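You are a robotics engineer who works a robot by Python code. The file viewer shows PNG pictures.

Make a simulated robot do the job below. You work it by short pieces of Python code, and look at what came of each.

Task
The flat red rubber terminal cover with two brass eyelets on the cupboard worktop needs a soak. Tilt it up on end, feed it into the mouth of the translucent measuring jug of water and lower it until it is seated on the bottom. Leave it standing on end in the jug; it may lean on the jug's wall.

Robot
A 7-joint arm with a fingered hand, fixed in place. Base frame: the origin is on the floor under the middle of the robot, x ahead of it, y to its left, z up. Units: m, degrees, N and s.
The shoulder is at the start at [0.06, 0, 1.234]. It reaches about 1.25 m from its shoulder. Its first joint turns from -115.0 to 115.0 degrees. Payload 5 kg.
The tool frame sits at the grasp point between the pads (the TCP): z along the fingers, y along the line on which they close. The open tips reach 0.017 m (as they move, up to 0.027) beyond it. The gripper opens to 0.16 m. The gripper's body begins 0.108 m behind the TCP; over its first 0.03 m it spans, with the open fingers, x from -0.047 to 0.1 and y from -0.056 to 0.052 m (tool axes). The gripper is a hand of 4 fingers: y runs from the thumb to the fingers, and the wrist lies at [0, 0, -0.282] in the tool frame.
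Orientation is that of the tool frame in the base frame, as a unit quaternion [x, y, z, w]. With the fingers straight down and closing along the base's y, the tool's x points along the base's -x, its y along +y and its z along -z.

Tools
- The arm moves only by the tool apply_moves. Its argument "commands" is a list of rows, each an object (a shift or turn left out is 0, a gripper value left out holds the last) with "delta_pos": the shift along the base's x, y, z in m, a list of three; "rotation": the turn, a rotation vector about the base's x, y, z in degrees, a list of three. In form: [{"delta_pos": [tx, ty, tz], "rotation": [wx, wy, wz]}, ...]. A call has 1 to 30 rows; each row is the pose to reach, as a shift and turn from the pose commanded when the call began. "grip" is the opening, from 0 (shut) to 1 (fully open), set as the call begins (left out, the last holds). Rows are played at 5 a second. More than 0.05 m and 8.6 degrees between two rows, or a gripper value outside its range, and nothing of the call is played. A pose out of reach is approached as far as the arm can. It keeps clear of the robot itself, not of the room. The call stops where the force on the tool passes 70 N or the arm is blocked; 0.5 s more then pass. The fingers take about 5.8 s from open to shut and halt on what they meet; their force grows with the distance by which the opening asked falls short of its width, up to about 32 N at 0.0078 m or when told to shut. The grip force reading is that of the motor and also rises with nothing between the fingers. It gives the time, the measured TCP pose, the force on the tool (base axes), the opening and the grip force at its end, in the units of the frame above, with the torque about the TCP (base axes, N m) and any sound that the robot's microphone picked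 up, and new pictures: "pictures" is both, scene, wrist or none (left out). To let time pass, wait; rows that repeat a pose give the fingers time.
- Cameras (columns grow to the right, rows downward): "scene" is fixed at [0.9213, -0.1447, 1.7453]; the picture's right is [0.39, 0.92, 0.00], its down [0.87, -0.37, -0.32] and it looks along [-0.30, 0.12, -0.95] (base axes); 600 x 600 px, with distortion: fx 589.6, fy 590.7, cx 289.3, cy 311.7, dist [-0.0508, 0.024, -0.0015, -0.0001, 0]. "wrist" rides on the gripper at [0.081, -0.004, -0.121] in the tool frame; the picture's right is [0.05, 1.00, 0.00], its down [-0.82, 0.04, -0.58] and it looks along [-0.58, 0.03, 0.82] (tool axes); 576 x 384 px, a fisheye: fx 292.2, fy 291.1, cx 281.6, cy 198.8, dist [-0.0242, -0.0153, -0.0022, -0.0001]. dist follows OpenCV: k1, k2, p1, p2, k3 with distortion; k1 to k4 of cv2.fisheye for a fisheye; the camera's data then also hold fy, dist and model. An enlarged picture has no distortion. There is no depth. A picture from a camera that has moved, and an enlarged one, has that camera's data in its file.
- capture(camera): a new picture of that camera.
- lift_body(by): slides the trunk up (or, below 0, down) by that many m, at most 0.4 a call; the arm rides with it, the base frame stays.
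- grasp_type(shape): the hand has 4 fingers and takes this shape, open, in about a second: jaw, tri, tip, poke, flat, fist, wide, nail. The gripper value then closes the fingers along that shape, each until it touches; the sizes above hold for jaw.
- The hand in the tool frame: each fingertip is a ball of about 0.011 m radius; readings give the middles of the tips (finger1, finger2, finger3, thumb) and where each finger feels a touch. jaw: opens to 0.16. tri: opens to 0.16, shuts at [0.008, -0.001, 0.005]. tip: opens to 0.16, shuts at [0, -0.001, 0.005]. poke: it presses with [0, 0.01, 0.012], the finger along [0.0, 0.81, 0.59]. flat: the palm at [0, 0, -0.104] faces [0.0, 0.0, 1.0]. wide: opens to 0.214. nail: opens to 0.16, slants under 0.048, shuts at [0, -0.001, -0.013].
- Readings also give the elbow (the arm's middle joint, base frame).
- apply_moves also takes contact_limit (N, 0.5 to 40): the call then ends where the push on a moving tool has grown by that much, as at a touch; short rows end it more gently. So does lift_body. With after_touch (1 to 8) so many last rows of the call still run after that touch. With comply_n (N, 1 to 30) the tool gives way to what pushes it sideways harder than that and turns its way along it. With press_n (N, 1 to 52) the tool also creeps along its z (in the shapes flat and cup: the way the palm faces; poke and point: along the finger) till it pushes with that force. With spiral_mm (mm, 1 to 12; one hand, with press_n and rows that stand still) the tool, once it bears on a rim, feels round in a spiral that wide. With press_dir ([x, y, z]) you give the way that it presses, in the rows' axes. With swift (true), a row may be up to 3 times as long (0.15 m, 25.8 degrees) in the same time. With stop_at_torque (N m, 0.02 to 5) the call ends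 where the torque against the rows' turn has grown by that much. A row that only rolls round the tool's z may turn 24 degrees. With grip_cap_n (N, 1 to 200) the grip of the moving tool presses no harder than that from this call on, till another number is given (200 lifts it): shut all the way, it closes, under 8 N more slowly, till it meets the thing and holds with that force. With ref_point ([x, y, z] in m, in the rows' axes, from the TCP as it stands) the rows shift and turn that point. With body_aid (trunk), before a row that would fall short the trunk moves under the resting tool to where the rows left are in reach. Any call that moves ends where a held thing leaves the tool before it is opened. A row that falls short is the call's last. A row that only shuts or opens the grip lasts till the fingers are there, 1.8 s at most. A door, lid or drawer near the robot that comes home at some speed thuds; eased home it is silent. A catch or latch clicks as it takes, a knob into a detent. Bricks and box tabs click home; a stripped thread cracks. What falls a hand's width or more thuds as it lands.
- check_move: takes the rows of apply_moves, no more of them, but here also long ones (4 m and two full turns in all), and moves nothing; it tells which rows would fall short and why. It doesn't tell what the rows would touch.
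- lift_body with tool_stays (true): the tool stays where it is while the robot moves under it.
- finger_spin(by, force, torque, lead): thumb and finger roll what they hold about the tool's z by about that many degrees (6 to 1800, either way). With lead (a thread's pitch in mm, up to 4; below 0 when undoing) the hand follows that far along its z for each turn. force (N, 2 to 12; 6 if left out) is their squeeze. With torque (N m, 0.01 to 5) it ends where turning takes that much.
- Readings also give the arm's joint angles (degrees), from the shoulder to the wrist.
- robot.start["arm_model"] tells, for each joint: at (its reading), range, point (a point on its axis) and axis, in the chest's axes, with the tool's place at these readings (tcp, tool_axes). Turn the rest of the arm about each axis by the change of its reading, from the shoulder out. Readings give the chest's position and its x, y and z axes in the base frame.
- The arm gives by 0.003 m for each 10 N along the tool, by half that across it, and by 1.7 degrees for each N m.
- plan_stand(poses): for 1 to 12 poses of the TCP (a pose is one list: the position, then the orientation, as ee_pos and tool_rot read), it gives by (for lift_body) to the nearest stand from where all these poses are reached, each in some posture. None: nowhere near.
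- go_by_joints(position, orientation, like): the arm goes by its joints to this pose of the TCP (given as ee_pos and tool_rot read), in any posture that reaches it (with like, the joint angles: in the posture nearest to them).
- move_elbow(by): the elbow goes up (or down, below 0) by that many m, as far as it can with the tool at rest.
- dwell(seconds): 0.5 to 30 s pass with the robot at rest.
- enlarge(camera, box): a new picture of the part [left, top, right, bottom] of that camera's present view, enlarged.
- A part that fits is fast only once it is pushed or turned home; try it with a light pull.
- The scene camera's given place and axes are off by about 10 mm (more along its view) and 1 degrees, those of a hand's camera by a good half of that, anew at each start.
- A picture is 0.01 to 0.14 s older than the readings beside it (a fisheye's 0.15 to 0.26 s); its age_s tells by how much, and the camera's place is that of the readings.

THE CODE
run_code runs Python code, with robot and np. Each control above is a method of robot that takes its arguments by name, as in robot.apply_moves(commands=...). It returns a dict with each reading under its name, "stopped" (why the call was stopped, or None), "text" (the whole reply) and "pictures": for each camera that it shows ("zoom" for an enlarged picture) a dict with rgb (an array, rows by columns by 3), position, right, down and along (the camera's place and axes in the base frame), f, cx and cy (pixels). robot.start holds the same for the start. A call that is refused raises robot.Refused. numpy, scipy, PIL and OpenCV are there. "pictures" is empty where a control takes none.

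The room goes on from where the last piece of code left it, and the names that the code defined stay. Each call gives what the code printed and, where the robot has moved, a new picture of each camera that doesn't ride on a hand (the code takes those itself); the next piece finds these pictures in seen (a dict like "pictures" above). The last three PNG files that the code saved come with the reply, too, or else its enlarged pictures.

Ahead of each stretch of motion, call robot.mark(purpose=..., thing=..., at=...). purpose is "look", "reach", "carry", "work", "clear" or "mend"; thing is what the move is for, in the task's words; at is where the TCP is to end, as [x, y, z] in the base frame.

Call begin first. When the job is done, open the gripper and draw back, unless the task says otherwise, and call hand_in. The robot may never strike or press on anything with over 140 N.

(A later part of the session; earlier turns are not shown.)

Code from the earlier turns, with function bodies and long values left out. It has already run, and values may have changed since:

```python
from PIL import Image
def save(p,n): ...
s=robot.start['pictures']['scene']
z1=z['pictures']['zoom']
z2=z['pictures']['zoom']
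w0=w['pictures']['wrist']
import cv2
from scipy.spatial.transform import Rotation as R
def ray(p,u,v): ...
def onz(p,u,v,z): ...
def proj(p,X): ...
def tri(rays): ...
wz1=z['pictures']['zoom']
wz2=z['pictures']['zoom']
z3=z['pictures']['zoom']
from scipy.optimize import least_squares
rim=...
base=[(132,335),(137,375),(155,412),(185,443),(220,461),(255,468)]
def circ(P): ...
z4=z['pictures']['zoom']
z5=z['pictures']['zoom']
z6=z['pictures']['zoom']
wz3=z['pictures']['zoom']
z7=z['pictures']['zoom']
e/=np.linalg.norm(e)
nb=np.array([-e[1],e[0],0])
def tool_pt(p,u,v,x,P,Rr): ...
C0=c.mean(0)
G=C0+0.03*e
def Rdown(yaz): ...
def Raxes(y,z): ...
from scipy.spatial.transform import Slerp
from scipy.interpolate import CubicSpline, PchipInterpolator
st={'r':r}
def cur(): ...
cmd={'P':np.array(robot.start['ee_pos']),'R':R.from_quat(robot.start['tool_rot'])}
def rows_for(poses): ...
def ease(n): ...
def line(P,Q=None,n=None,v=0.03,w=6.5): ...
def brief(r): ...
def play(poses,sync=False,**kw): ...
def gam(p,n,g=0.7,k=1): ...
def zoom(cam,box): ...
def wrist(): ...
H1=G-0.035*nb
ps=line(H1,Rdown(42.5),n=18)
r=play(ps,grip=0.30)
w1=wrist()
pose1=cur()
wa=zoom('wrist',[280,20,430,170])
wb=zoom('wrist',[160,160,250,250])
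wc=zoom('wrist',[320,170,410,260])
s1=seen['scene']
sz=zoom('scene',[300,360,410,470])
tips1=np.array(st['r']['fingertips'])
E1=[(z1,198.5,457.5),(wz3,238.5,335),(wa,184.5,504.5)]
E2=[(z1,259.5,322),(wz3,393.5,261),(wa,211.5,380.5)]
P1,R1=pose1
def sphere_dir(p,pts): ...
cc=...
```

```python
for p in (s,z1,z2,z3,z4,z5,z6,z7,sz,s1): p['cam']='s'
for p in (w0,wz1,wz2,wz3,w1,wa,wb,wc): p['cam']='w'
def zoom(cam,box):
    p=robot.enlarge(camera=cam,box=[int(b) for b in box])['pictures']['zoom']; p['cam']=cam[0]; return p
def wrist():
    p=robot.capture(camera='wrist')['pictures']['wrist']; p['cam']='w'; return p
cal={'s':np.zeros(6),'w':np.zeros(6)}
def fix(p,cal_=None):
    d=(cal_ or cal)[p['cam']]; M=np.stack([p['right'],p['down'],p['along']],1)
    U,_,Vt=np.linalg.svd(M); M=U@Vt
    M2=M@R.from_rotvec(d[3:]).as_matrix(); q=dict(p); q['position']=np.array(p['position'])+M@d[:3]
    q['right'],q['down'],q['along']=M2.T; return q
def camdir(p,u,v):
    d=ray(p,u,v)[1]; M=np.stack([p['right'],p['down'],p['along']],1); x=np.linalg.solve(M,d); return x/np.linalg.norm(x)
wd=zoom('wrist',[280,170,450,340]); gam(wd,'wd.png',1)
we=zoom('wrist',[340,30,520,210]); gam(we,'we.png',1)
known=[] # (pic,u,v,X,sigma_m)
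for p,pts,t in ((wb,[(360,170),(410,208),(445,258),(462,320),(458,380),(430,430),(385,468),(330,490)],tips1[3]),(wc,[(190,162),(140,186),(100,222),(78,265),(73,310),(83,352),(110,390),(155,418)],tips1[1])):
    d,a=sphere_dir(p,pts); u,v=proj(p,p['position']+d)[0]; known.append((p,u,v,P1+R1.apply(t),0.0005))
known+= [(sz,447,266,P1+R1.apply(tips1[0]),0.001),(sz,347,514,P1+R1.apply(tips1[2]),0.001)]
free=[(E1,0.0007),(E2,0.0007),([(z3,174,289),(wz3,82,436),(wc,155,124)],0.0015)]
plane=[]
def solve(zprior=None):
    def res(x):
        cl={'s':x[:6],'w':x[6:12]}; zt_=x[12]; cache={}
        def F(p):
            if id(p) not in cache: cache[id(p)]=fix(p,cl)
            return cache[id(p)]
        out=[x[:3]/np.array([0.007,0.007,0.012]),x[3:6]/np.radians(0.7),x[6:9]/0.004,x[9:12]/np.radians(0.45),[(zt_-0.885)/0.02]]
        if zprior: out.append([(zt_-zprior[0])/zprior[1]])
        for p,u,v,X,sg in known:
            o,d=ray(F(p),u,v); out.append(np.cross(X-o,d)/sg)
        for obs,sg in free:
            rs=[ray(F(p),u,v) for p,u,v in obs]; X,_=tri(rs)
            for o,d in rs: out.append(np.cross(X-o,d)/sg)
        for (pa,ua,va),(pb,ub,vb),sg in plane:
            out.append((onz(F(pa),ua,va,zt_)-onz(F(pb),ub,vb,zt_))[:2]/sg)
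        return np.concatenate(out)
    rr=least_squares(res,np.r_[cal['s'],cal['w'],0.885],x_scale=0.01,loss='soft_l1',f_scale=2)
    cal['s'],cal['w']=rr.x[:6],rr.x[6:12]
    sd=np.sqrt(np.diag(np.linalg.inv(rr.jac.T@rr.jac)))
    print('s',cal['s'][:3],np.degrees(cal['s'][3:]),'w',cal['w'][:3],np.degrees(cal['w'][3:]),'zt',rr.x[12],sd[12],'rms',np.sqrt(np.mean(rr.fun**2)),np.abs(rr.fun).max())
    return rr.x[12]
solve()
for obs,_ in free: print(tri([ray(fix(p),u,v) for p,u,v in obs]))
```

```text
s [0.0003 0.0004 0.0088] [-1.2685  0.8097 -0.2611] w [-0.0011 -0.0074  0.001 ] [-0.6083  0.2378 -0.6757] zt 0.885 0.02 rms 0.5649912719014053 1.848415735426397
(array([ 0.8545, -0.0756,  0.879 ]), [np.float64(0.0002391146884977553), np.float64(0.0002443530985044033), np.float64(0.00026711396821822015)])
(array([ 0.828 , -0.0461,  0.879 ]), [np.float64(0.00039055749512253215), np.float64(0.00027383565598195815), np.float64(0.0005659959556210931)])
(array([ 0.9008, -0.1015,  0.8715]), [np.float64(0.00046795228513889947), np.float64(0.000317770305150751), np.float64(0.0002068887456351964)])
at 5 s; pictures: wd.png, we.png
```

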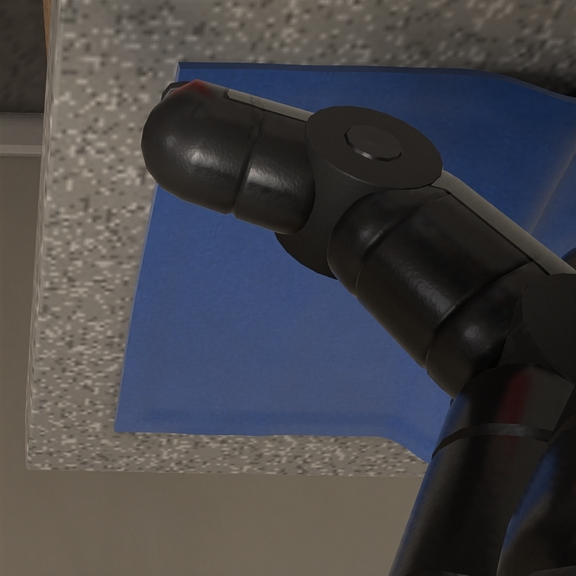

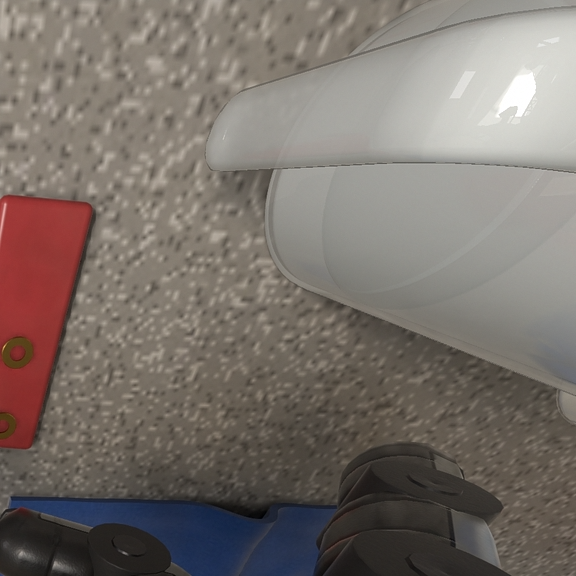

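```python
def ortho(p,zz,x0,y0,nx,ny,res=0.0005):
    X,Y=np.meshgrid(x0+res*np.arange(nx),y0+res*np.arange(ny)); W=np.stack([X.ravel(),Y.ravel(),np.full(X.size,zz)],1)
    uv=proj(fix(p),W).reshape(ny,nx,2).astype('float32')
    return cv2.remap(p['rgb'],uv[...,0],uv[...,1],cv2.INTER_LINEAR),uv
def match(pa,pb,zz,box=(0.70,-0.2,700,700),h=20,sr=14,step=40,thr=0.7,sg=0.0005):
    A,ua=ortho(pa,zz,*box);B,ub=ortho(pb,zz,*box); out=[]
    def g(I):
        I=cv2.cvtColor(I,cv2.COLOR_RGB2GRAY).astype('float32'); return cv2.GaussianBlur(I,(0,0),1.2)-cv2.GaussianBlur(I,(0,0),8)
    def ok(I): 
        I=I.astype(int); return (I.max(2)>25)&((I.max(2)-I.min(2))<0.28*I.max(2))
    ga,gb,oa,ob=g(A),g(B),ok(A),ok(B)
    for y in range(h+sr,box[3]-h-sr,step):
        for x in range(h+sr,box[2]-h-sr,step):
            if oa[y-h:y+h+1,x-h:x+h+1].mean()<0.995 or ob[y-h:y+h+1,x-h:x+h+1].mean()<0.995: continue
            m=cv2.matchTemplate(gb[y-h-sr:y+h+sr+1,x-h-sr:x+h+sr+1],ga[y-h:y+h+1,x-h:x+h+1],cv2.TM_CCOEFF_NORMED)
            j,i=np.unravel_index(m.argmax(),m.shape)
            if m.max()<thr or not(0<i<2*sr and 0<j<2*sr): continue
            dx=0.5*(m[j,i-1]-m[j,i+1])/(m[j,i-1]-2*m[j,i]+m[j,i+1]); dy=0.5*(m[j-1,i]-m[j+1,i])/(m[j-1,i]-2*m[j,i]+m[j+1,i])
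            W=np.array([box[0]+0.0005*(x+i-sr+dx),box[1]+0.0005*(y+j-sr+dy),zz])
            out.append(((pa,*ua[y,x]),(pb,*proj(fix(pb),W)[0]),sg))
    return out
m1=match(z3,we,0.872);m2=match(z1,wa,0.872);m3=match(wz1,wa,0.872,step=24,thr=0.6);m4=match(wz1,z3,0.872,thr=0.6);m5=match(wz1,we,0.872,thr=0.6)
print([len(m) for m in (m1,m2,m3,m4,m5)]); plane=m1+m2+m3+m4+m5
zt=solve()
for obs,_ in free: print(tri([ray(fix(p),u,v) for p,u,v in obs]))
def report():
    global cc,C0,e,nb,ed0,ed1,ein,J
    cs=np.array([onz(fix(z1),u,v,zt+0.003) for u,v in[(285,84),(421,143),(247,543),(106,479)]])
    cc=np.array([onz(fix(wa),u,v,zt+0.003) for u,v in [(179,111),(342,125),(236,545),(113,536)]])
    for q in (cs,cc): print(q,[round(np.linalg.norm(q[i]-q[(i+1)%4]),4) for i in range(4)])
    C0=cc.mean(0); e=cc[2]+cc[3]-cc[0]-cc[1]; e/=np.linalg.norm(e); nb=np.array([-e[1],e[0],0]); print('C0',C0,np.degrees(np.arctan2(e[1],e[0])))
    ed0,ed1=onz(fix(z1),248,0,zt-0.003),onz(fix(z1),9,600,zt-0.003); t=(ed1-ed0)/np.linalg.norm(ed1-ed0); ein=np.array([-t[1],t[0],0])
    print('edge',ed0,ed1,np.degrees(np.arctan2(ein[1],ein[0])),'centre inside',(C0-ed0)@ein,[(onz(fix(wa),u,v,zt-0.003)-ed0)@ein for u,v in[(105,0),(75,570)]])
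    J=circ(np.array([onz(fix(z2),u,v,zt+0.003) for u,v in base]))[0]; print('jug base',J)
    for h in (0.14,0.15,0.16): print(h,circ(np.array([onz(fix(z2),u,v,zt+h) for u,v in rim]))[0],onz(fix(z2),85,160,zt+h-0.015))
    print('handle tip',tri([ray(fix(z2),48,246),ray(fix(we),213,140)]))
report()
```

```text
[59, 12, 17, 25, 15]
s [ 0.0019 -0.0114 -0.0023] [-1.9811  0.7955  0.6005] w [-0.001  -0.0066  0.0016] [-0.3207 -0.0093 -0.5588] zt 0.8657789457997516 0.0008075316016095785 rms 0.9423532620581864 11.303422570902999
(array([ 0.8559, -0.077 ,  0.8747]), [np.float64(0.00012161242078973254), np.float64(0.00039347819962789354), np.float64(0.0003247488214035033)])
(array([ 0.8295, -0.0469,  0.8746]), [np.float64(0.00018823250666144659), np.float64(0.000334745646685287), np.float64(0.0002995085484382254)])
(array([ 0.9028, -0.1036,  0.8668]), [np.float64(0.00016944750076348206), np.float64(0.0001725010817279992), np.float64(0.00018523658548312823)])
[[ 0.7711 -0.0123  0.8688]
 [ 0.8015  0.0156  0.8688]
 [ 0.8813 -0.0739  0.8688]
 [ 0.8506 -0.1019  0.8688]] [np.float64(0.0412), np.float64(0.1199), np.float64(0.0415), np.float64(0.1198)]
[[ 0.7707 -0.0122  0.8688]
 [ 0.8023  0.016   0.8688]
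 [ 0.8831 -0.0743  0.8688]
 [ 0.8509 -0.1025  0.8688]] [np.float64(0.0423), np.float64(0.1211), np.float64(0.0428), np.float64(0.1207)]
C0 [ 0.8268 -0.0432  0.8688] -48.27295642796316
edge [ 0.7438 -0.011   0.8628] [ 0.869  -0.1384  0.8628] 44.48523415338078 centre inside 0.036548962567037255 [np.float64(-0.0019336075701279383), np.float64(0.0006319279000853279)]
jug base [0.8802 0.1125 0.0487]
0.14 [0.8765 0.1181 0.0592] [0.8013 0.0537 0.9908]
0.15 [0.877  0.1147 0.0584] [0.8028 0.0512 1.0008]
0.16 [0.8775 0.1112 0.0576] [0.8042 0.0487 1.0108]
handle tip (array([0.8116, 0.0519, 0.8895]), [np.float64(0.0019905970063090702), np.float64(0.0019905970063090095)])
at 5 s; pictures: none, as the robot has not moved
```

```python
def pres(m): return np.array([(onz(fix(a[0]),a[1],a[2],zt)-onz(fix(b[0]),b[1],b[2],zt))[:2] for a,b,_ in m])*1000
for m in (m1,m2,m3,m4,m5):
    q=pres(m); print(np.round(np.linalg.norm(q,axis=1),1))
for p,u,v,X,sg in known:
    o,d=ray(fix(p),u,v); print(np.cross(X-o,d)*1000)
plane=[x for x in plane if np.linalg.norm(pres([x]))<1.2]
zt=solve()
for obs,_ in free: print(tri([ray(fix(p),u,v) for p,u,v in obs]))
report()
A,_=ortho(z3,zt,0.70,-0.2,700,700);B,_=ortho(we,zt,0.70,-0.2,700,700);Cc,_=ortho(wz1,zt,0.70,-0.2,700,700)
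Image.fromarray(np.hstack([A,B,Cc])[::-1]).save('o.png')
```

```text
[0.3 0.3 0.2 0.3 0.2 0.1 0.  0.3 0.2 0.1 0.1 0.  0.1 0.2 0.2 0.1 0.  0.
 0.1 0.3 0.3 0.2 0.2 0.1 0.1 0.1 0.1 0.1 0.2 0.3 0.2 0.1 0.2 0.1 0.1 0.1
 0.1 0.1 0.1 0.2 0.3 0.4 0.1 0.2 0.1 0.1 0.1 0.2 0.2 0.3 0.4 0.4 0.1 0.2
 0.3 0.3 0.4 0.3 0.4]
[0.2 0.2 0.2 0.1 0.2 0.1 0.1 0.2 0.1 0.1 0.2 0.2]
[0.3 0.3 0.3 0.2 0.2 0.3 0.4 0.2 0.1 0.1 0.2 0.1 0.2 0.2 0.3 0.3 0.3]
[0.8 0.7 0.7 2.1 0.8 0.5 0.5 0.4 0.3 0.2 0.2 6.1 2.6 0.1 0.1 0.2 0.1 0.1
 0.2 0.3 0.1 0.2 0.3 0.4 0.5]
[0.4 0.3 0.2 0.2 0.1 0.2 0.2 0.  0.2 0.4 0.1 0.3 0.4 0.6 0.8]
[-0.1048  0.4546 -0.3988]
[-0.6931  0.1057 -0.6032]
[ 0.7915 -2.2952 -0.513 ]
[-0.0446 -2.8965 -0.418 ]
s [ 0.0018 -0.0092 -0.003 ] [-1.813   0.8053  0.579 ] w [-0.001  -0.0068  0.0012] [-0.3405  0.0039 -0.5825] zt 0.866107798214932 0.0008166537913286297 rms 0.5045632791482886 3.0561900667833606
(array([ 0.8558, -0.0768,  0.875 ]), [np.float64(0.00013108990263012633), np.float64(0.00039906108939746787), np.float64(0.00031329003657036683)])
(array([ 0.8293, -0.0467,  0.8749]), [np.float64(0.0001944510368479922), np.float64(0.000341047943597842), np.float64(0.00028616798678026236)])
(array([ 0.9027, -0.1034,  0.8671]), [np.float64(0.0001391049352182475), np.float64(0.00014856111200820075), np.float64(0.00016958748558266182)])
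[[ 0.7709 -0.012   0.8691]
 [ 0.8013  0.0159  0.8691]
 [ 0.8811 -0.0737  0.8691]
 [ 0.8504 -0.1017  0.8691]] [np.float64(0.0413), np.float64(0.1199), np.float64(0.0415), np.float64(0.1199)]
[[ 0.7705 -0.012   0.8691]
 [ 0.8021  0.0161  0.8691]
 [ 0.8829 -0.074   0.8691]
 [ 0.8507 -0.1022  0.8691]] [np.float64(0.0423), np.float64(0.1211), np.float64(0.0428), np.float64(0.1207)]
C0 [ 0.8266 -0.0431  0.8691] -48.241089856553295
edge [ 0.7436 -0.0107  0.8631] [ 0.8689 -0.1382  0.8631] 44.50926707757816 centre inside 0.03652422992940073 [np.float64(-0.001957010862028465), np.float64(0.0006206572506795442)]
jug base [0.88   0.1127 0.0487]
0.14 [0.8766 0.1182 0.0592] [0.8014 0.0538 0.9911]
0.15 [0.8771 0.1147 0.0585] [0.8029 0.0513 1.0011]
0.16 [0.8776 0.1113 0.0577] [0.8044 0.0487 1.0111]
handle tip (array([0.8113, 0.0522, 0.8896]), [np.float64(0.001972388235978112), np.float64(0.001972388235978211)])
at 5 s; pictures: none, as the robot has not moved
```

```python
cc=np.array([onz(fix(wa),u,v,zt+0.006) for u,v in [(179,111),(342,125),(236,545),(113,536)]]); C0=cc.mean(0); print(C0)
EY=[tri([ray(fix(p),u,v) for p,u,v in E])[0] for E in (E1,E2)]; print([((q-C0)@e,(q-C0)@nb) for q in EY])
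yaz=np.degrees(np.arctan2(nb[1],nb[0]))
G=C0+0.027*e; G[2]=zt+0.001
robot.mark(purpose='reach',thing='red rubber terminal cover',at=[float(x) for x in G])
H2=G.copy(); H2[2]=zt+0.024
r=play(line(H2,Rdown(yaz),n=8))
w2=wrist(); gam(w2,'w2.png',k=2); pose2=cur()
wf=zoom('wrist',[195,70,375,250]); gam(wf,'wf.png',0.8)
```

```text
[ 0.8255 -0.043   0.8721]
[(np.float64(0.045417133235749356), np.float64(2.9049341672205468e-05)), (np.float64(0.005317372859459239), np.float64(0.00036110877547699714))]
time: 7.2
ee_pos: [0.8416, -0.061, 0.8888]
tool_rot: [0.407, 0.914, 0.0, -0.001]
ft_force: [0.2, -0.4, -0.1]
torque: [0.01, 0.0, -0.01]
grip_width: 0.0487
grip_force: 0.1
shape: nail
fingertips: [[0.0296, 0.1253, -0.0148], [-0.0001, 0.0346, -0.0115], [-0.0304, 0.125, -0.0153], [0.0005, -0.0371, -0.0143]]
joint angles: [2.3, 55.9, -3.4, 80.9, 4.4, 43.4, -49.4]
elbow: [0.4967, -0.0189, 1.477]
joints allow a turn about the tool's z of: [260.0, -160.0]
at 7 s; pictures: scene, w2.png, wf.png
```

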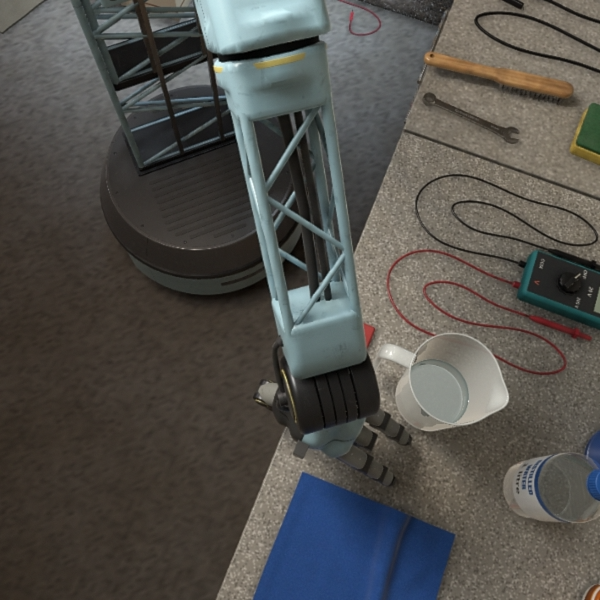

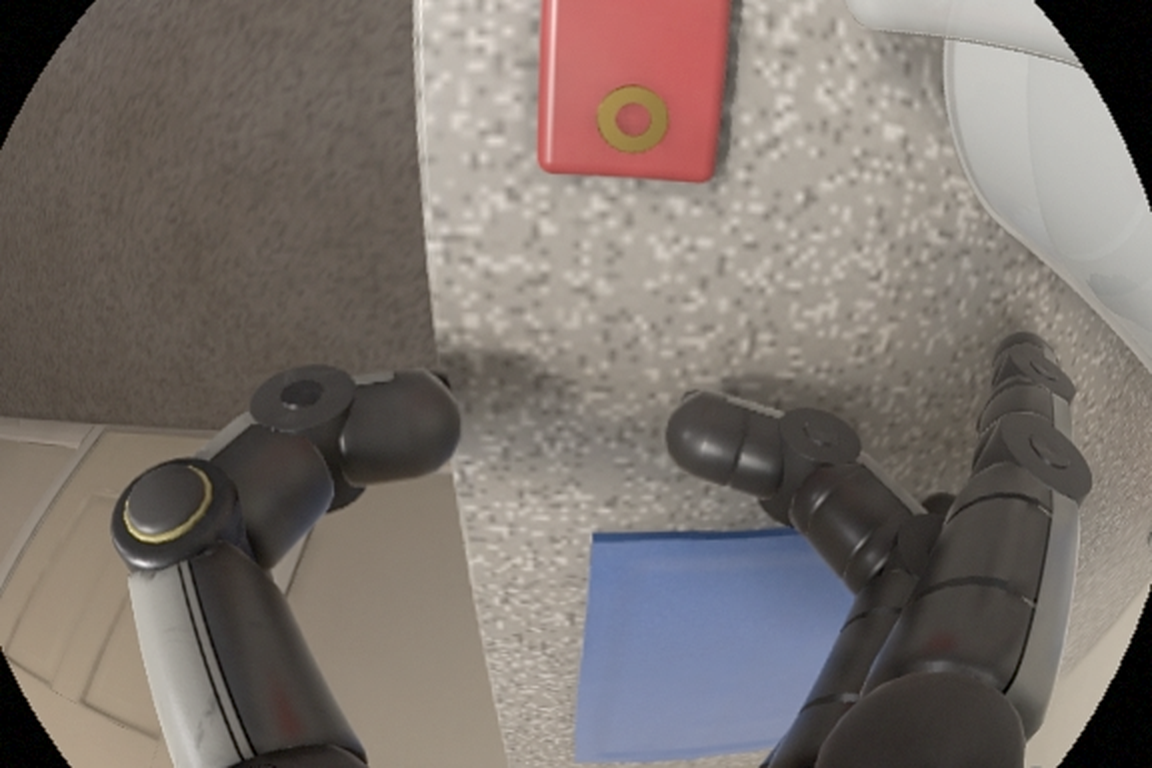

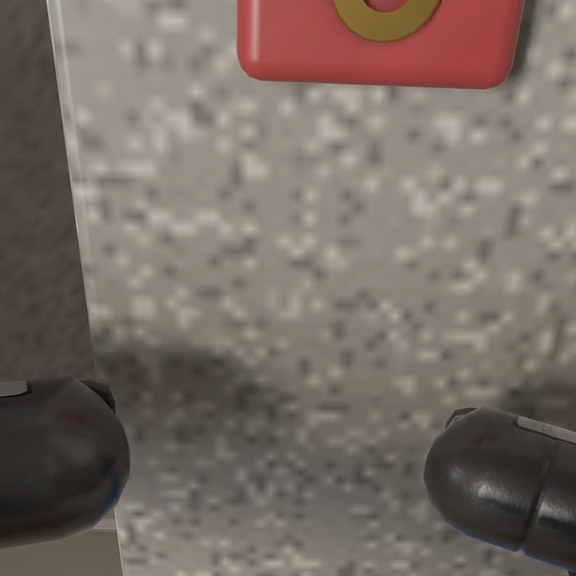

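```python
w2b=wrist()
wg=zoom('wrist',[250,0,380,130]); gam(wg,'wg.png',1)
sg_=zoom('scene',[320,290,440,410]); gam(sg_,'sg.png',0.8)
sh=zoom('scene',[360,305,520,465]); gam(sh,'sh.png',1)
print(np.abs(sh['rgb'].astype(int)-z2['rgb'])[100:450,200:560].mean())
print(onz(fix(w2),633/2,119/2,zt+0.009),EY[0], onz(fix(w2),594/2,533/2,zt))
```

```text
8.425174603174604
[ 0.8038 -0.0047  0.8751] [ 0.8558 -0.0768  0.875 ] [ 0.9013 -0.1066  0.8661]
at 7 s; pictures: wg.png, sg.png, sh.png
```

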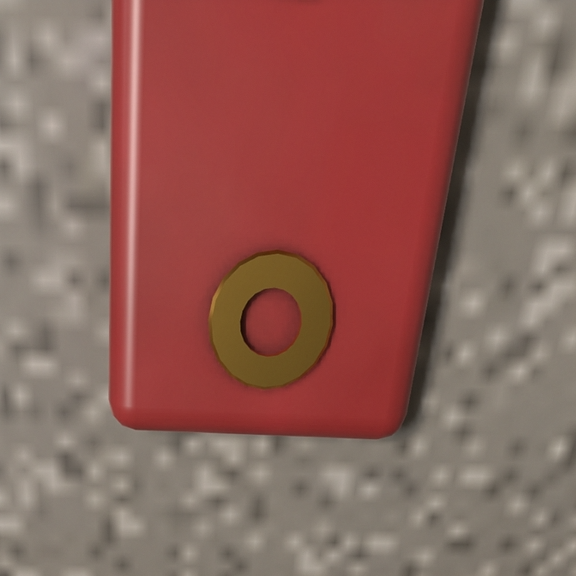

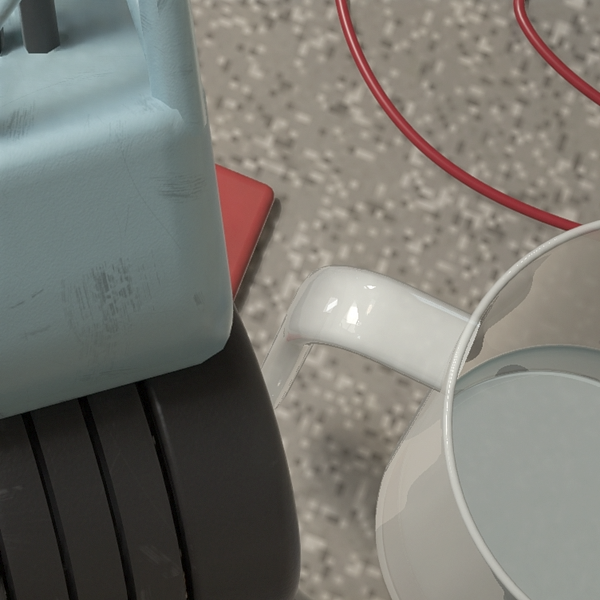

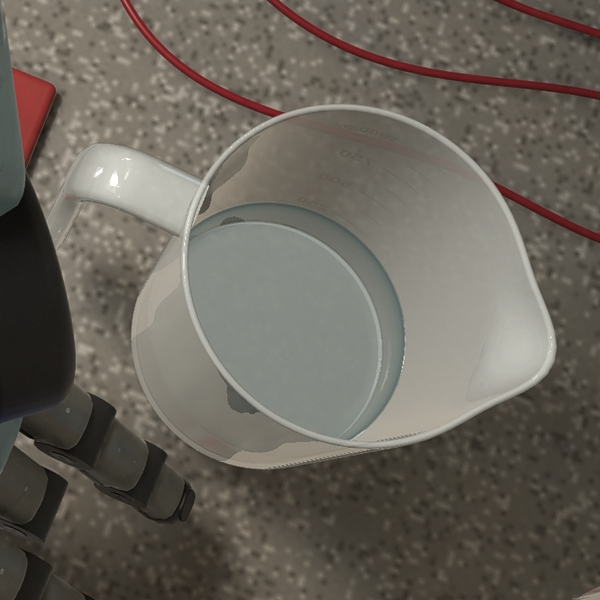

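```python
wh=zoom('wrist',[400,0,560,160]); gam(wh,'wh.png',1.3)
m6=match(wf,z3,zt,step=24);m7=match(wf,wa,zt,step=24);m8=match(wh,we,zt,step=24); m9=match(wh,z2,zt,step=24)
for m in (m6,m7,m8,m9): print(len(m),pres(m).mean(0) if m else None,pres(m).std(0) if m else None)
plane+=m6+m7+m8+m9
zt=solve(); plane=[x for x in plane if np.linalg.norm(pres([x]))<1.8]; zt=solve()
report()
et=np.array([ein[1],-ein[0],0])
def AB(X): X=np.array(X); return np.array([(X[:2]-J[:2])@et[:2],(X[:2]-ed0[:2])@ein[:2],X[2]-zt])
def W(a,b,h=0): 
    X=np.r_[J[:2],0]+a*et+(b-(J[:2]-ed0[:2])@ein[:2])*ein; X[2]=zt+h; return X
zc=zt+0.0055
L=[onz(fix(wg),u,v,zc) for u,v in[(112,5),(109,400)]];Rr=[onz(fix(wg),u,v,zc) for u,v in[(481,5),(409,400)]]; En=[onz(fix(wg),u,v,zc) for u,v in[(108,429),(402,439)]]
print('L',[AB(x) for x in L],'R',[AB(x) for x in Rr],'end',[AB(x) for x in En])
print('eyelet',AB(onz(fix(wg),272,320,zt+0.009)),'far corner',AB(onz(fix(sg_),277,189,zc)),AB(onz(fix(sg_),235,297,zc)))
print('jug',AB([*J[:2],zt]),'tcp',AB(cur()[0]))
print('handle tip',AB(tri([ray(fix(z2),48,246),ray(fix(we),213,140)])[0]))
for h in (0.11,0.13,0.15): print(h,[AB(onz(fix(sg_),u,v,zt+h)) for u,v in[(283,335),(320,267)]])
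print('lead',[AB(onz(fix(sg_),u,v,zt)) for u,v in[(343,5),(400,120),(480,192)]])
```

```text
1 [-2.5672 -2.043 ] [0. 0.]
1 [-2.6478 -2.2691] [0. 0.]
65 [-2.1817 -1.534 ] [2.7758 2.0559]
31 [-3.2283 -1.7872] [0.7815 1.3976]
s [0.0246 0.0377 0.0002] [ 1.2247 -1.2696 -1.0303] w [-0.0021 -0.0067  0.0001] [-0.7444 -0.3734 -2.6309] zt 0.8665128517425251 0.0013538470122121389 rms 2.607059446520575 17.080438910970663
s [ 0.019   0.0398 -0.0057] [ 1.3842 -0.7761 -0.9433] w [-0.0008 -0.0073 -0.0015] [-0.7063 -0.4644 -2.4553] zt 0.8649514627725117 0.00112650645642221 rms 1.0055785779342616 7.318756420755426
[[ 0.766  -0.0159  0.868 ]
 [ 0.7956  0.0126  0.868 ]
 [ 0.8785 -0.0742  0.868 ]
 [ 0.849  -0.1029  0.868 ]] [np.float64(0.0412), np.float64(0.1201), np.float64(0.0412), np.float64(0.1202)]
[[ 0.7657 -0.0152  0.868 ]
 [ 0.7967  0.0136  0.868 ]
 [ 0.8804 -0.0753  0.868 ]
 [ 0.8491 -0.1047  0.868 ]] [np.float64(0.0424), np.float64(0.1221), np.float64(0.043), np.float64(0.1222)]
C0 [ 0.823  -0.0454  0.868 ] -46.88055636891705
edge [ 0.7379 -0.0153  0.862 ] [ 0.8682 -0.1385  0.862 ] 46.60010872044692 centre inside 0.0365527863147239 [np.float64(-0.001103166987636943), np.float64(-0.0007774688236932166)]
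jug base [0.8716 0.1102 0.048 ]
0.14 [0.8757 0.1156 0.0593] [0.8016 0.0499 0.99  ]
0.15 [0.877  0.1121 0.0585] [0.8038 0.0473 1.    ]
0.16 [0.8782 0.1085 0.0577] [0.806  0.0447 1.01  ]
handle tip (array([0.8054, 0.0499, 0.8874]), [np.float64(0.0025907420781897147), np.float64(0.0025907420781897863)])
L [array([-0.0032,  0.0303,  0.0055]), array([0.0392, 0.0289, 0.0055])] R [array([-0.0032,  0.0723,  0.0055]), array([0.0389, 0.0712, 0.0055])] end [array([0.0432, 0.0286, 0.0055]), array([0.0442, 0.0711, 0.0055])]
eyelet [0.0284 0.0509 0.009 ] far corner [-0.076   0.0746  0.0055] [-0.038   0.074   0.0055]
jug [0.     0.1831 0.    ] tcp [0.0958 0.038  0.0238]
handle tip [-0.0066  0.0937  0.0225]
0.11 [array([0.001 , 0.0882, 0.11  ]), array([-0.0208,  0.0914,  0.11  ])]
0.13 [array([0.0073, 0.0876, 0.13  ]), array([-0.0139,  0.0907,  0.13  ])]
0.15 [array([0.0136, 0.0869, 0.15  ]), array([-0.0071,  0.0899,  0.15  ])]
lead [array([-0.1448,  0.0742,  0.    ]), array([-0.1141,  0.1034,  0.    ]), array([-0.1004,  0.1342,  0.    ])]
at 7 s; pictures: wh.png
```

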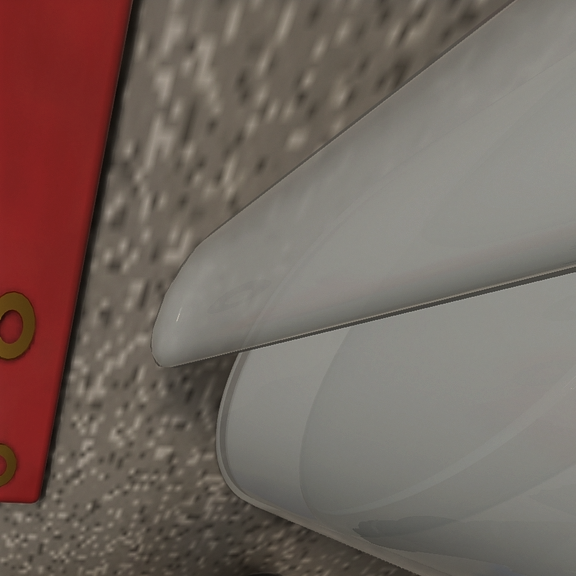

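```python
cal['s']=np.r_[0.0018,-0.0092,-0.003,np.radians([-1.813,0.8053,0.579])]; cal['w']=np.r_[-0.001,-0.0068,0.0012,np.radians([-0.3405,0.0039,-0.5825])]; zt=0.8661
def match(pa,pb,zz,box=(0.70,-0.2,700,700),h=20,sr=14,step=40,thr=0.7,sg=0.0005):
    A,ua=ortho(pa,zz,*box);B,ub=ortho(pb,zz,*box); out=[]
    def g(I):
        I=cv2.cvtColor(I,cv2.COLOR_RGB2GRAY).astype('float32'); b=cv2.GaussianBlur(I,(0,0),8); return (cv2.GaussianBlur(I,(0,0),1.2)-b)/(b+10)
    def ok(I): 
        I=I.astype(int); return (I.max(2)>25)&((I.max(2)-I.min(2))<0.28*I.max(2))&(I[...,0]-I[...,2]>0.04*I[...,0])
    ga,gb,oa,ob=g(A),g(B),ok(A),ok(B)
    for y in range(h+sr,box[3]-h-sr,step):
        for x in range(h+sr,box[2]-h-sr,step):
            Wp=np.array([box[0]+0.0005*x,box[1]+0.0005*y])
            if (Wp-[0.7436,-0.0107])@[0.713,0.701]<0.016: continue
            S=np.s_[y-h:y+h+1,x-h:x+h+1]
            if oa[S].mean()<0.98 or ob[S].mean()<0.98 or min(np.median(np.abs(ga[S])),np.median(np.abs(gb[S])))<0.02: continue
            m=cv2.matchTemplate(gb[y-h-sr:y+h+sr+1,x-h-sr:x+h+sr+1],ga[S],cv2.TM_CCOEFF_NORMED)
            j,i=np.unravel_index(m.argmax(),m.shape)
            if m.max()<thr or not(0<i<2*sr and 0<j<2*sr): continue
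            dx=0.5*(m[j,i-1]-m[j,i+1])/(m[j,i-1]-2*m[j,i]+m[j,i+1]); dy=0.5*(m[j-1,i]-m[j+1,i])/(m[j-1,i]-2*m[j,i]+m[j+1,i])
            Wq=np.array([box[0]+0.0005*(x+i-sr+dx),box[1]+0.0005*(y+j-sr+dy),zz])
            out.append(((pa,*ua[y,x]),(pb,*proj(fix(pb),Wq)[0]),sg))
    return out
ms=[match(z3,we,zt),match(z1,wa,zt),match(wz1,wa,zt,step=24,thr=0.6),match(wz1,z3,zt,thr=0.6),match(w2b,z3,zt),match(w2b,we,zt),match(w2b,w1,zt),match(w2,w2b,zt)]
for m in ms: print(len(m),pres(m).mean(0) if m else None,pres(m).std(0) if m else None)
for x,q in zip(ms[4],pres(ms[4])): print(onz(fix(x[0][0]),x[0][1],x[0][2],zt)[:2],q)
A,_=ortho(z3,zt,0.70,-0.2,600,600);B,_=ortho(w2b,zt,0.70,-0.2,600,600)
Image.fromarray(np.hstack([A,B])[::-1]).save('o.png')
```

```text
58 [-0.0051 -0.0214] [0.0828 0.1493]
12 [ 0.0821 -0.1221] [0.0344 0.0598]
14 [-0.1817 -0.1425] [0.0623 0.182 ]
19 [0.094 0.129] [0.2376 0.1687]
39 [-3.1454 -1.9984] [0.4626 0.2097]
33 [-3.0862 -2.0255] [1.3777 0.3959]
41 [-2.2625 -2.0125] [1.2574 0.4206]
71 [-0.0011 -0.0018] [0.013  0.0126]
[ 0.937 -0.183] [-2.0281 -1.7993]
[ 0.917 -0.163] [-2.1711 -1.8358]
[ 0.937 -0.163] [-2.1353 -1.9491]
[ 0.897 -0.143] [-2.3875 -1.7746]
[ 0.917 -0.143] [-2.2156 -1.7883]
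[ 0.877 -0.123] [-2.4997 -1.7396]
[ 0.897 -0.123] [-2.4947 -1.7904]
[ 0.877 -0.103] [-2.6416 -1.7721]
[ 0.897 -0.083] [-2.8028 -1.845 ]
[ 0.857 -0.023] [-3.1369 -2.0638]
[ 0.877 -0.023] [-3.0982 -1.9668]
[ 0.857 -0.003] [-3.238  -2.0823]
[ 0.877 -0.003] [-3.264  -2.1004]
[ 0.897 -0.003] [-3.2615 -2.036 ]
[ 0.917 -0.003] [-3.2134 -2.0817]
[ 0.937 -0.003] [-3.1915 -2.1207]
[ 0.957 -0.003] [-3.0759 -1.8684]
[0.837 0.017] [-3.2813 -2.2305]
[0.857 0.017] [-3.3664 -2.1665]
[0.877 0.017] [-3.3799 -2.1188]
[0.897 0.017] [-3.378  -2.0208]
[0.917 0.017] [-3.344  -1.9846]
[0.937 0.017] [-3.2413 -1.9248]
[0.957 0.017] [-3.2193 -1.8559]
[0.817 0.037] [-3.5584 -2.4657]
[0.837 0.037] [-3.4268 -2.3291]
[0.857 0.037] [-3.4394 -2.2485]
[0.877 0.037] [-3.5203 -2.1491]
[0.897 0.037] [-3.5063 -2.0766]
[0.917 0.037] [-3.4722 -2.0232]
[0.937 0.037] [-3.388  -1.8439]
[0.837 0.057] [-3.5164 -2.4361]
[0.857 0.057] [-3.5078 -2.0929]
[0.877 0.057] [-3.6192 -2.0612]
[0.897 0.057] [-3.5831 -2.1125]
[0.917 0.057] [-3.5833 -2.0379]
[0.937 0.077] [-3.8294 -2.1322]
[0.997 0.097] [-3.409  -1.5969]
[1.017 0.097] [-3.2441 -1.4157]
at 7 s; pictures: o.png
```

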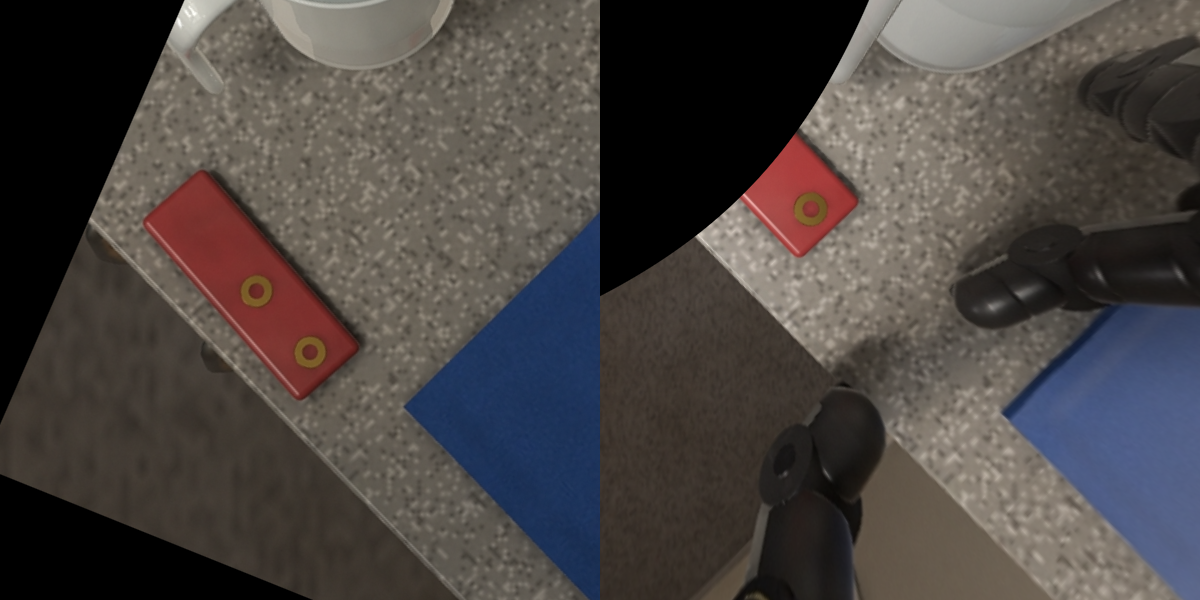

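```python
print(w1['position'],wa['position'],we['position'],w2['position'],w2b['position'],wh['position'],cmd['P'])
for p in (w0,wz1,wz2,wz3): p['grp']=0
for p in (w1,wa,wd,we): p['grp']=1
for p in (w2,w2b,wf,wg,wh): p['grp']=2
cal['off']={0:np.zeros(3),1:np.zeros(3),2:np.zeros(3)}
def fix(p,cal_=None):
    c_=cal_ or cal; d=c_[p['cam']]; M=np.stack([p['right'],p['down'],p['along']],1)
    U,_,Vt=np.linalg.svd(M); M=U@Vt
    M2=M@R.from_rotvec(d[3:]).as_matrix(); q=dict(p); q['position']=np.array(p['position'])+M@d[:3]+c_['off'].get(p.get('grp'),0)
    q['right'],q['down'],q['along']=M2.T; return q
gsig={0:0.002,1:0.003,2:0.001}
free=[(E1,0.0007),(E2,0.0007)]
plane=sum(ms[:5],[])
def solve(zprior=None):
    gs=list(gsig)
    def unpack(x): return {'s':x[:6],'w':x[6:12],'off':{g:x[13+3*i:16+3*i] for i,g in enumerate(gs)}}
    def res(x):
        cl=unpack(x); zt_=x[12]; cache={}
        def F(p):
            if id(p) not in cache: cache[id(p)]=fix(p,cl)
            return cache[id(p)]
        out=[x[:3]/np.array([0.007,0.007,0.012]),x[3:6]/np.radians(0.7),x[6:9]/0.004,x[9:12]/np.radians(0.45),[(zt_-0.875)/0.02]]+[cl['off'][g]/gsig[g] for g in gs]
        if zprior: out.append([(zt_-zprior[0])/zprior[1]])
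        for p,u,v,X,sg in known:
            o,d=ray(F(p),u,v); out.append(np.cross(X-o,d)/sg)
        for obs,sg in free:
            rs=[ray(F(p),u,v) for p,u,v in obs]; X,_=tri(rs)
            for o,d in rs: out.append(np.cross(X-o,d)/sg)
        for (pa,ua,va),(pb,ub,vb),sg in plane:
            out.append((onz(F(pa),ua,va,zt_)-onz(F(pb),ub,vb,zt_))[:2]/sg)
        return np.concatenate(out)
    rr=least_squares(res,np.r_[cal['s'],cal['w'],zt,np.concatenate([cal['off'].get(g,np.zeros(3)) for g in gs])],x_scale=0.01,loss='soft_l1',f_scale=2)
    cal.update(unpack(rr.x)); sd=np.sqrt(np.diag(np.linalg.inv(rr.jac.T@rr.jac)))
    print('s',cal['s'][:3],np.degrees(cal['s'][3:]),'w',cal['w'][:3],np.degrees(cal['w'][3:]),cal['off'],'zt',rr.x[12],sd[12],'rms',np.sqrt(np.mean(rr.fun**2)),np.abs(rr.fun).max())
    return rr.x[12]
zt=solve(); report(); et=np.array([ein[1],-ein[0],0])
print([tri([ray(fix(p),u,v) for p,u,v in E])[0] for E in (E1,E2)])
zc=zt+0.0055
L=[onz(fix(wg),u,v,zc) for u,v in[(112,5),(109,400)]];Rr=[onz(fix(wg),u,v,zc) for u,v in[(481,5),(409,400)]]; En=[onz(fix(wg),u,v,zc) for u,v in[(108,429),(402,439)]]
print('L',[AB(x) for x in L],'R',[AB(x) for x in Rr],'end',[AB(x) for x in En])
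print('eyelet',AB(onz(fix(wg),272,320,zt+0.009)),'far corner',AB(onz(fix(sg_),277,189,zc)),AB(onz(fix(sg_),235,297,zc)))
print('jug',AB([*J[:2],zt]),'tcp',AB(cur()[0]))
print('handle tip',[ (AB(x[0]),x[1]) for x in [tri([ray(fix(z2),54,250),ray(fix(we),211,169),ray(fix(wh),160,365)])]])
for h in (0.11,0.13,0.15): print(h,[AB(onz(fix(sg_),u,v,zt+h)) for u,v in[(283,335),(320,267),(440,388),(468,317)]])
print('lead',[AB(onz(fix(sg_),u,v,zt)) for u,v in[(343,5),(400,120),(480,192)]],AB(onz(fix(s),388,275,zt)))
print('cloth',AB(onz(fix(z3),174,289,zt)),AB(onz(fix(z3),538,440,zt)))
Bt=circ(np.array([onz(fix(z4),u,v,zt+0.005) for u,v in [(345,190),(318,210),(305,255),(315,295),(345,335)]]))[0]; print('bottle',Bt,AB([*Bt[:2],zt]))
```

```text
[ 0.7429 -0.0394  1.1208] [ 0.7429 -0.0394  1.1208] [ 0.7429 -0.0394  1.1208] [ 0.7851 -0.0054  1.0097] [ 0.7851 -0.0054  1.0097] [ 0.7851 -0.0054  1.0097] [ 0.8435 -0.0631  0.8901]
s [0.0045 0.0031 0.0024] [-0.8645  0.4917  0.3166] w [-0.0004 -0.0063  0.0003] [-0.0948  0.0143 -0.8029] {0: array([0.0007, 0.0008, 0.0003]), 1: array([-0.0027, -0.0016, -0.0008]), 2: array([-0.0005,  0.0004,  0.0002])} zt 0.8680798070580866 0.001378311306193377 rms 0.34501205971668264 1.784174009946147
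[[ 0.7671 -0.0128  0.8711]
 [ 0.7971  0.0149  0.8711]
 [ 0.8767 -0.0734  0.8711]
 [ 0.8466 -0.1012  0.8711]] [np.float64(0.0409), np.float64(0.1189), np.float64(0.0411), np.float64(0.1189)]
[[ 0.7668 -0.0128  0.8711]
 [ 0.798   0.0153  0.8711]
 [ 0.8782 -0.0739  0.8711]
 [ 0.8465 -0.1019  0.8711]] [np.float64(0.042), np.float64(0.1199), np.float64(0.0423), np.float64(0.1196)]
C0 [ 0.8223 -0.0433  0.8711] -48.11421893930534
edge [ 0.7398 -0.0116  0.8651] [ 0.8649 -0.1372  0.8651] 44.89206404427886 centre inside 0.0361019661512793 [np.float64(-0.0017342984652961105), np.float64(0.00022325511183467173)]
jug base [0.8746 0.1108 0.048 ]
0.14 [0.8735 0.1157 0.0587] [0.7991 0.0519 0.9931]
0.15 [0.8742 0.1122 0.0579] [0.8008 0.0493 1.0031]
0.16 [0.8749 0.1087 0.0571] [0.8025 0.0467 1.0131]
handle tip (array([0.8072, 0.051 , 0.8914]), [np.float64(0.002041572019558787), np.float64(0.0020415720195587064)])
[array([ 0.8516, -0.0766,  0.8768]), array([ 0.8252, -0.0469,  0.8768])]
L [array([-0.0004,  0.0305,  0.0055]), array([0.0408, 0.0296, 0.0055])] R [array([-0.0009,  0.0716,  0.0055]), array([0.0402, 0.0709, 0.0055])] end [array([0.0446, 0.0294, 0.0055]), array([0.0453, 0.0708, 0.0055])]
eyelet [0.0302 0.0508 0.009 ] far corner [-0.0733  0.0736  0.0055] [-0.036   0.073   0.0055]
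jug [0.    0.182 0.   ] tcp [0.0984 0.0373 0.0207]
handle tip [(array([0.0008, 0.0927, 0.0298]), [np.float64(0.0018680229513354115), np.float64(0.001052354557855206), np.float64(0.0008263286746475055)])]
0.11 [array([-0.0008,  0.0844,  0.11  ]), array([-0.0223,  0.0875,  0.11  ]), array([-0.0028,  0.128 ,  0.11  ]), array([-0.0241,  0.1289,  0.11  ])]
0.13 [array([0.0048, 0.0833, 0.13  ]), array([-0.0161,  0.0863,  0.13  ]), array([0.0029, 0.1257, 0.13  ]), array([-0.0178,  0.1266,  0.13  ])]
0.15 [array([0.0104, 0.0821, 0.15  ]), array([-0.0099,  0.085 ,  0.15  ]), array([0.0086, 0.1234, 0.15  ]), array([-0.0116,  0.1242,  0.15  ])]
lead [array([-0.1405,  0.0732,  0.    ]), array([-0.1108,  0.1022,  0.    ]), array([-0.0978,  0.1328,  0.    ])] [-0.1653  0.0631 -0.    ]
cloth [0.168 0.048 0.   ] [0.1681 0.2786 0.    ]
bottle [1.051  0.1867 0.0397] [0.0708 0.3605 0.    ]
at 7 s; pictures: none, as the robot has not moved
```

```python
def boxpts(x,y,z,n=6):
    return np.array([[i,j,k,0] for i in np.linspace(*x,n) for j in np.linspace(*y,n) for k in np.linspace(*z,n)])
def cap(a,b,r0,r1,n=8): return np.c_[np.linspace(a,b,n),np.linspace(r0,r1,n)]
def handpts(w):
    return dict(body=boxpts((-.05,.05),(-.057,.057),(-.28,-.104),8),cam=boxpts((.05,.1),(-.027,.02),(-.145,-.108)),
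      spare=np.vstack([cap([x,.035,-.115],[x,.125,-.015],.017,.012) for x in(.03,-.03)]),
      fin=cap([0,.045,-.09],[0,w/2+.011,.008],.017,.011),thumb=cap([0,-.05,-.09],[0,-w/2-.013,.006],.019,.013))
def clear(P,Q,w):
    out={}
    for k,v in handpts(w).items():
        X=P+Q.apply(v[:,:3]); r_=v[:,3]; A=np.stack([(X[:,:2]-J[:2])@et[:2],(X[:,:2]-ed0[:2])@ein[:2],X[:,2]-zt],1)
        def bx(lo,hi): return (np.linalg.norm(np.maximum(0,np.maximum(np.array(lo)-A,A-np.array(hi))),axis=1)-r_).min()
        def cy(c_,rr,h): return (np.hypot(np.maximum(0,np.linalg.norm(X[:,:2]-c_[:2],axis=1)-rr),np.maximum(0,A[:,2]-h))-r_).min()
        for n,d in dict(jug=cy(J,0.049+0.009*np.clip(A[:,2]/0.153,0,1),0.153),handle=bx([-.022,.082,.02],[.008,.13,.142]),table=bx([-1,0,-1],[0.45,1,0]),cloth=bx([.168,.048,0],[.4,.28,.004]),bottle=cy(Bt,.044,.25)).items():
            if n not in out or d<out[n][0]: out[n]=(round(float(d),3),k)
    return out
def Rt(yaz,tilt): return Rdown(yaz)*R.from_euler('y',tilt,degrees=True)
print(Rt(-46.3,23).apply([0,0,1])@ein)
def smooth(n): t=np.arange(1,n+1)/n; return 3*t**2-2*t**3
def keyed(keys,n):
    K=np.array(keys,float); return PchipInterpolator(K[:,0],K[:,1:])(smooth(n))
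a0=AB(cmd['P'])
K=keyed([[0,*a0,yaz,0],[0.2,0.096,0.028,0.052,24,6],[0.5,0.07,0.02,0.062,-12,17],[0.8,0.015,0.028,0.056,-39,22],[1,-0.014,0.040,0.042,-46.3,23]],20)
ps=[(W(*k[:3]),Rt(k[3],k[4])) for k in K]
for i,(P,Q) in enumerate(ps): print(K[i],clear(P,Q,0.05+0.085*i/19))
print(robot.check_move(commands=rows_for(ps))['text'])
print(max(np.degrees((ps[i+1][1]*ps[i][1].inv()).magnitude()) for i in range(len(ps)-1)))
```

```text
0.3906465643441922
[ 0.1012  0.0367  0.0235 41.2023  0.1988] {'jug': (0.018, 'spare'), 'handle': (0.019, 'cam'), 'table': (0.004, 'fin'), 'cloth': (0.033, 'spare'), 'bottle': (0.141, 'spare')}
[ 0.101   0.0356  0.0275 39.5725  0.7754] {'jug': (0.022, 'spare'), 'handle': (0.017, 'cam'), 'table': (0.009, 'thumb'), 'cloth': (0.034, 'spare'), 'bottle': (0.142, 'spare')}
[ 0.1005  0.034   0.0337 36.8898  1.7082] {'jug': (0.027, 'spare'), 'handle': (0.015, 'cam'), 'table': (0.015, 'fin'), 'cloth': (0.036, 'spare'), 'bottle': (0.143, 'spare')}
[ 0.0994  0.0319  0.0411 33.1417  2.9839] {'jug': (0.034, 'spare'), 'handle': (0.017, 'cam'), 'table': (0.022, 'fin'), 'cloth': (0.04, 'spare'), 'bottle': (0.146, 'spare')}
[ 0.0977  0.0296  0.0483 28.3056  4.5933] {'jug': (0.043, 'spare'), 'handle': (0.024, 'cam'), 'table': (0.029, 'fin'), 'cloth': (0.045, 'spare'), 'bottle': (0.15, 'spare')}
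[ 0.0953  0.0274  0.0529 22.3378  6.5421] {'jug': (0.051, 'cam'), 'handle': (0.033, 'cam'), 'table': (0.034, 'fin'), 'cloth': (0.048, 'spare'), 'bottle': (0.156, 'spare')}
[ 0.0915  0.0251  0.0563 14.7317  9.0522] {'jug': (0.052, 'cam'), 'handle': (0.041, 'cam'), 'table': (0.037, 'fin'), 'cloth': (0.05, 'spare'), 'bottle': (0.166, 'spare')}
[ 0.0858  0.0227  0.0592  5.8094 11.952 ] {'jug': (0.056, 'cam'), 'handle': (0.049, 'cam'), 'table': (0.04, 'fin'), 'cloth': (0.052, 'spare'), 'bottle': (0.18, 'spare')}
[ 0.0785  0.0208  0.0612 -3.4875 14.7843] {'jug': (0.062, 'cam'), 'handle': (0.055, 'cam'), 'table': (0.043, 'fin'), 'cloth': (0.052, 'spare'), 'bottle': (0.196, 'spare')}
[  0.07    0.02    0.062 -12.     17.   ] {'jug': (0.067, 'cam'), 'handle': (0.057, 'cam'), 'table': (0.043, 'fin'), 'cloth': (0.052, 'spare'), 'bottle': (0.212, 'spare')}
[  0.0587   0.0207   0.0615 -19.8215  18.6384] {'jug': (0.068, 'cam'), 'handle': (0.056, 'cam'), 'table': (0.043, 'thumb'), 'cloth': (0.05, 'spare'), 'bottle': (0.224, 'spare')}
[  0.0445   0.0225   0.0603 -27.2693  20.046 ] {'jug': (0.066, 'cam'), 'handle': (0.054, 'cam'), 'table': (0.042, 'thumb'), 'cloth': (0.051, 'spare'), 'bottle': (0.235, 'spare')}
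[  0.0301   0.0249   0.0585 -33.5594  21.1386] {'jug': (0.064, 'cam'), 'handle': (0.052, 'cam'), 'table': (0.04, 'thumb'), 'cloth': (0.054, 'spare'), 'bottle': (0.236, 'cam')}
[  0.0177   0.0274   0.0565 -38.1366  21.8709] {'jug': (0.061, 'cam'), 'handle': (0.05, 'cam'), 'table': (0.038, 'thumb'), 'cloth': (0.059, 'spare'), 'bottle': (0.237, 'cam')}
[  0.0081   0.0299   0.0541 -41.1311  22.3184] {'jug': (0.058, 'cam'), 'handle': (0.046, 'cam'), 'table': (0.036, 'thumb'), 'cloth': (0.063, 'spare'), 'bottle': (0.238, 'cam')}
[  0.0003   0.0329   0.0507 -43.3805  22.6548] {'jug': (0.054, 'cam'), 'handle': (0.043, 'cam'), 'table': (0.032, 'fin'), 'cloth': (0.066, 'spare'), 'bottle': (0.237, 'cam')}
[ -0.0058   0.0357   0.0473 -44.8929  22.8648] {'jug': (0.05, 'cam'), 'handle': (0.039, 'cam'), 'table': (0.029, 'thumb'), 'cloth': (0.069, 'spare'), 'bottle': (0.236, 'cam')}
[ -0.0103   0.038    0.0445 -45.7684  22.9648] {'jug': (0.047, 'cam'), 'handle': (0.035, 'cam'), 'table': (0.026, 'thumb'), 'cloth': (0.07, 'spare'), 'bottle': (0.235, 'cam')}
[ -0.0131   0.0395   0.0427 -46.183   22.9958] {'jug': (0.045, 'cam'), 'handle': (0.033, 'cam'), 'table': (0.024, 'fin'), 'cloth': (0.071, 'spare'), 'bottle': (0.235, 'cam')}
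[ -0.014   0.04    0.042 -46.3    23.   ] {'jug': (0.044, 'cam'), 'handle': (0.032, 'cam'), 'table': (0.023, 'thumb'), 'cloth': (0.071, 'spare'), 'bottle': (0.234, 'cam')}
every row is in reach
fingertips at the last pose, as now bent (base frame): [[0.867, -0.054, 0.936], [0.785, -0.007, 0.921], [0.827, -0.092, 0.912], [0.735, 0.044, 0.923]]
9.717857233163807
at 7 s; pictures: scene
```

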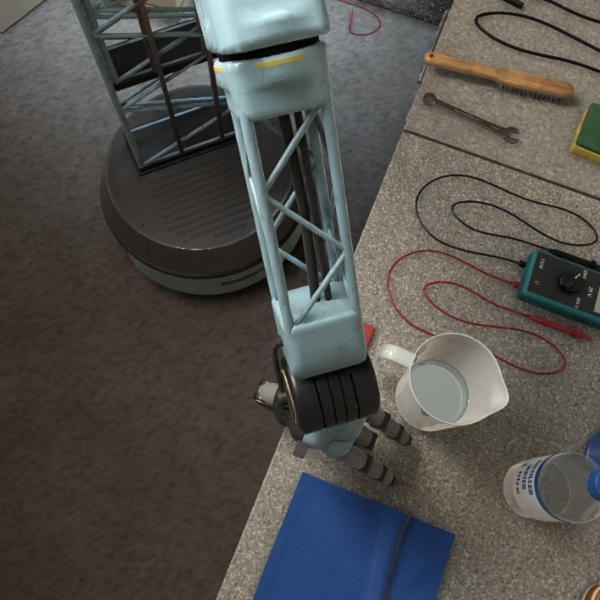

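```python
K=keyed([[0,*a0,yaz,0],[0.2,0.098,0.027,0.052,27,6],[0.5,0.07,0.02,0.058,-10,17],[0.8,0.015,0.028,0.055,-38,22],[1,-0.014,0.040,0.042,-46.3,23]],24)
ps=[(W(*k[:3]),Rt(k[3],k[4])) for k in K]
print(max(np.degrees((ps[i+1][1]*ps[i][1].inv()).magnitude()) for i in range(len(ps)-1)))
robot.mark(purpose='reach',thing='red rubber terminal cover',at=[float(x) for x in W(-0.014,0.049,0.02)])
r=play(ps,grip=0.87)
w3=wrist(); gam(w3,'w3.png',k=2); pose3=cur(); print(AB(pose3[0]),AB(cmd['P']))
print([AB(pose3[0]+pose3[1].apply(t)) for t in r['fingertips']])
si=zoom('scene',[280,270,460,450]); gam(si,'si.png',0.8)
```

```text
8.47711965815957
time: 12.3
ee_pos: [0.7653, 0.0213, 0.9098]
tool_rot: [0.91, 0.365, 0.185, -0.074]
ft_force: [-0.2, 0.7, 0.6]
torque: [0.0, 0.03, -0.01]
grip_width: 0.1391
grip_force: 0.2
shape: nail
fingertips: [[0.0296, 0.1253, -0.0148], [-0.0004, 0.0799, 0.0079], [-0.0304, 0.125, -0.0153], [0.0002, -0.0828, 0.0038]]
joint angles: [8.9, 44.5, 4.9, 108.5, 50.0, 18.1, -6.2]
elbow: [0.4349, -0.0531, 1.5587]
joints allow a turn about the tool's z of: [190.0, -270.0]
[-0.0137  0.0413  0.0417] [-0.014  0.04   0.042]
[array([0.112 , 0.0602, 0.0669]), array([0.0662, 0.0424, 0.0343]), array([0.1105, 0.0048, 0.044 ]), array([-0.0965,  0.0447,  0.0383])]
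at 12 s; pictures: scene, w3.png, si.png
```

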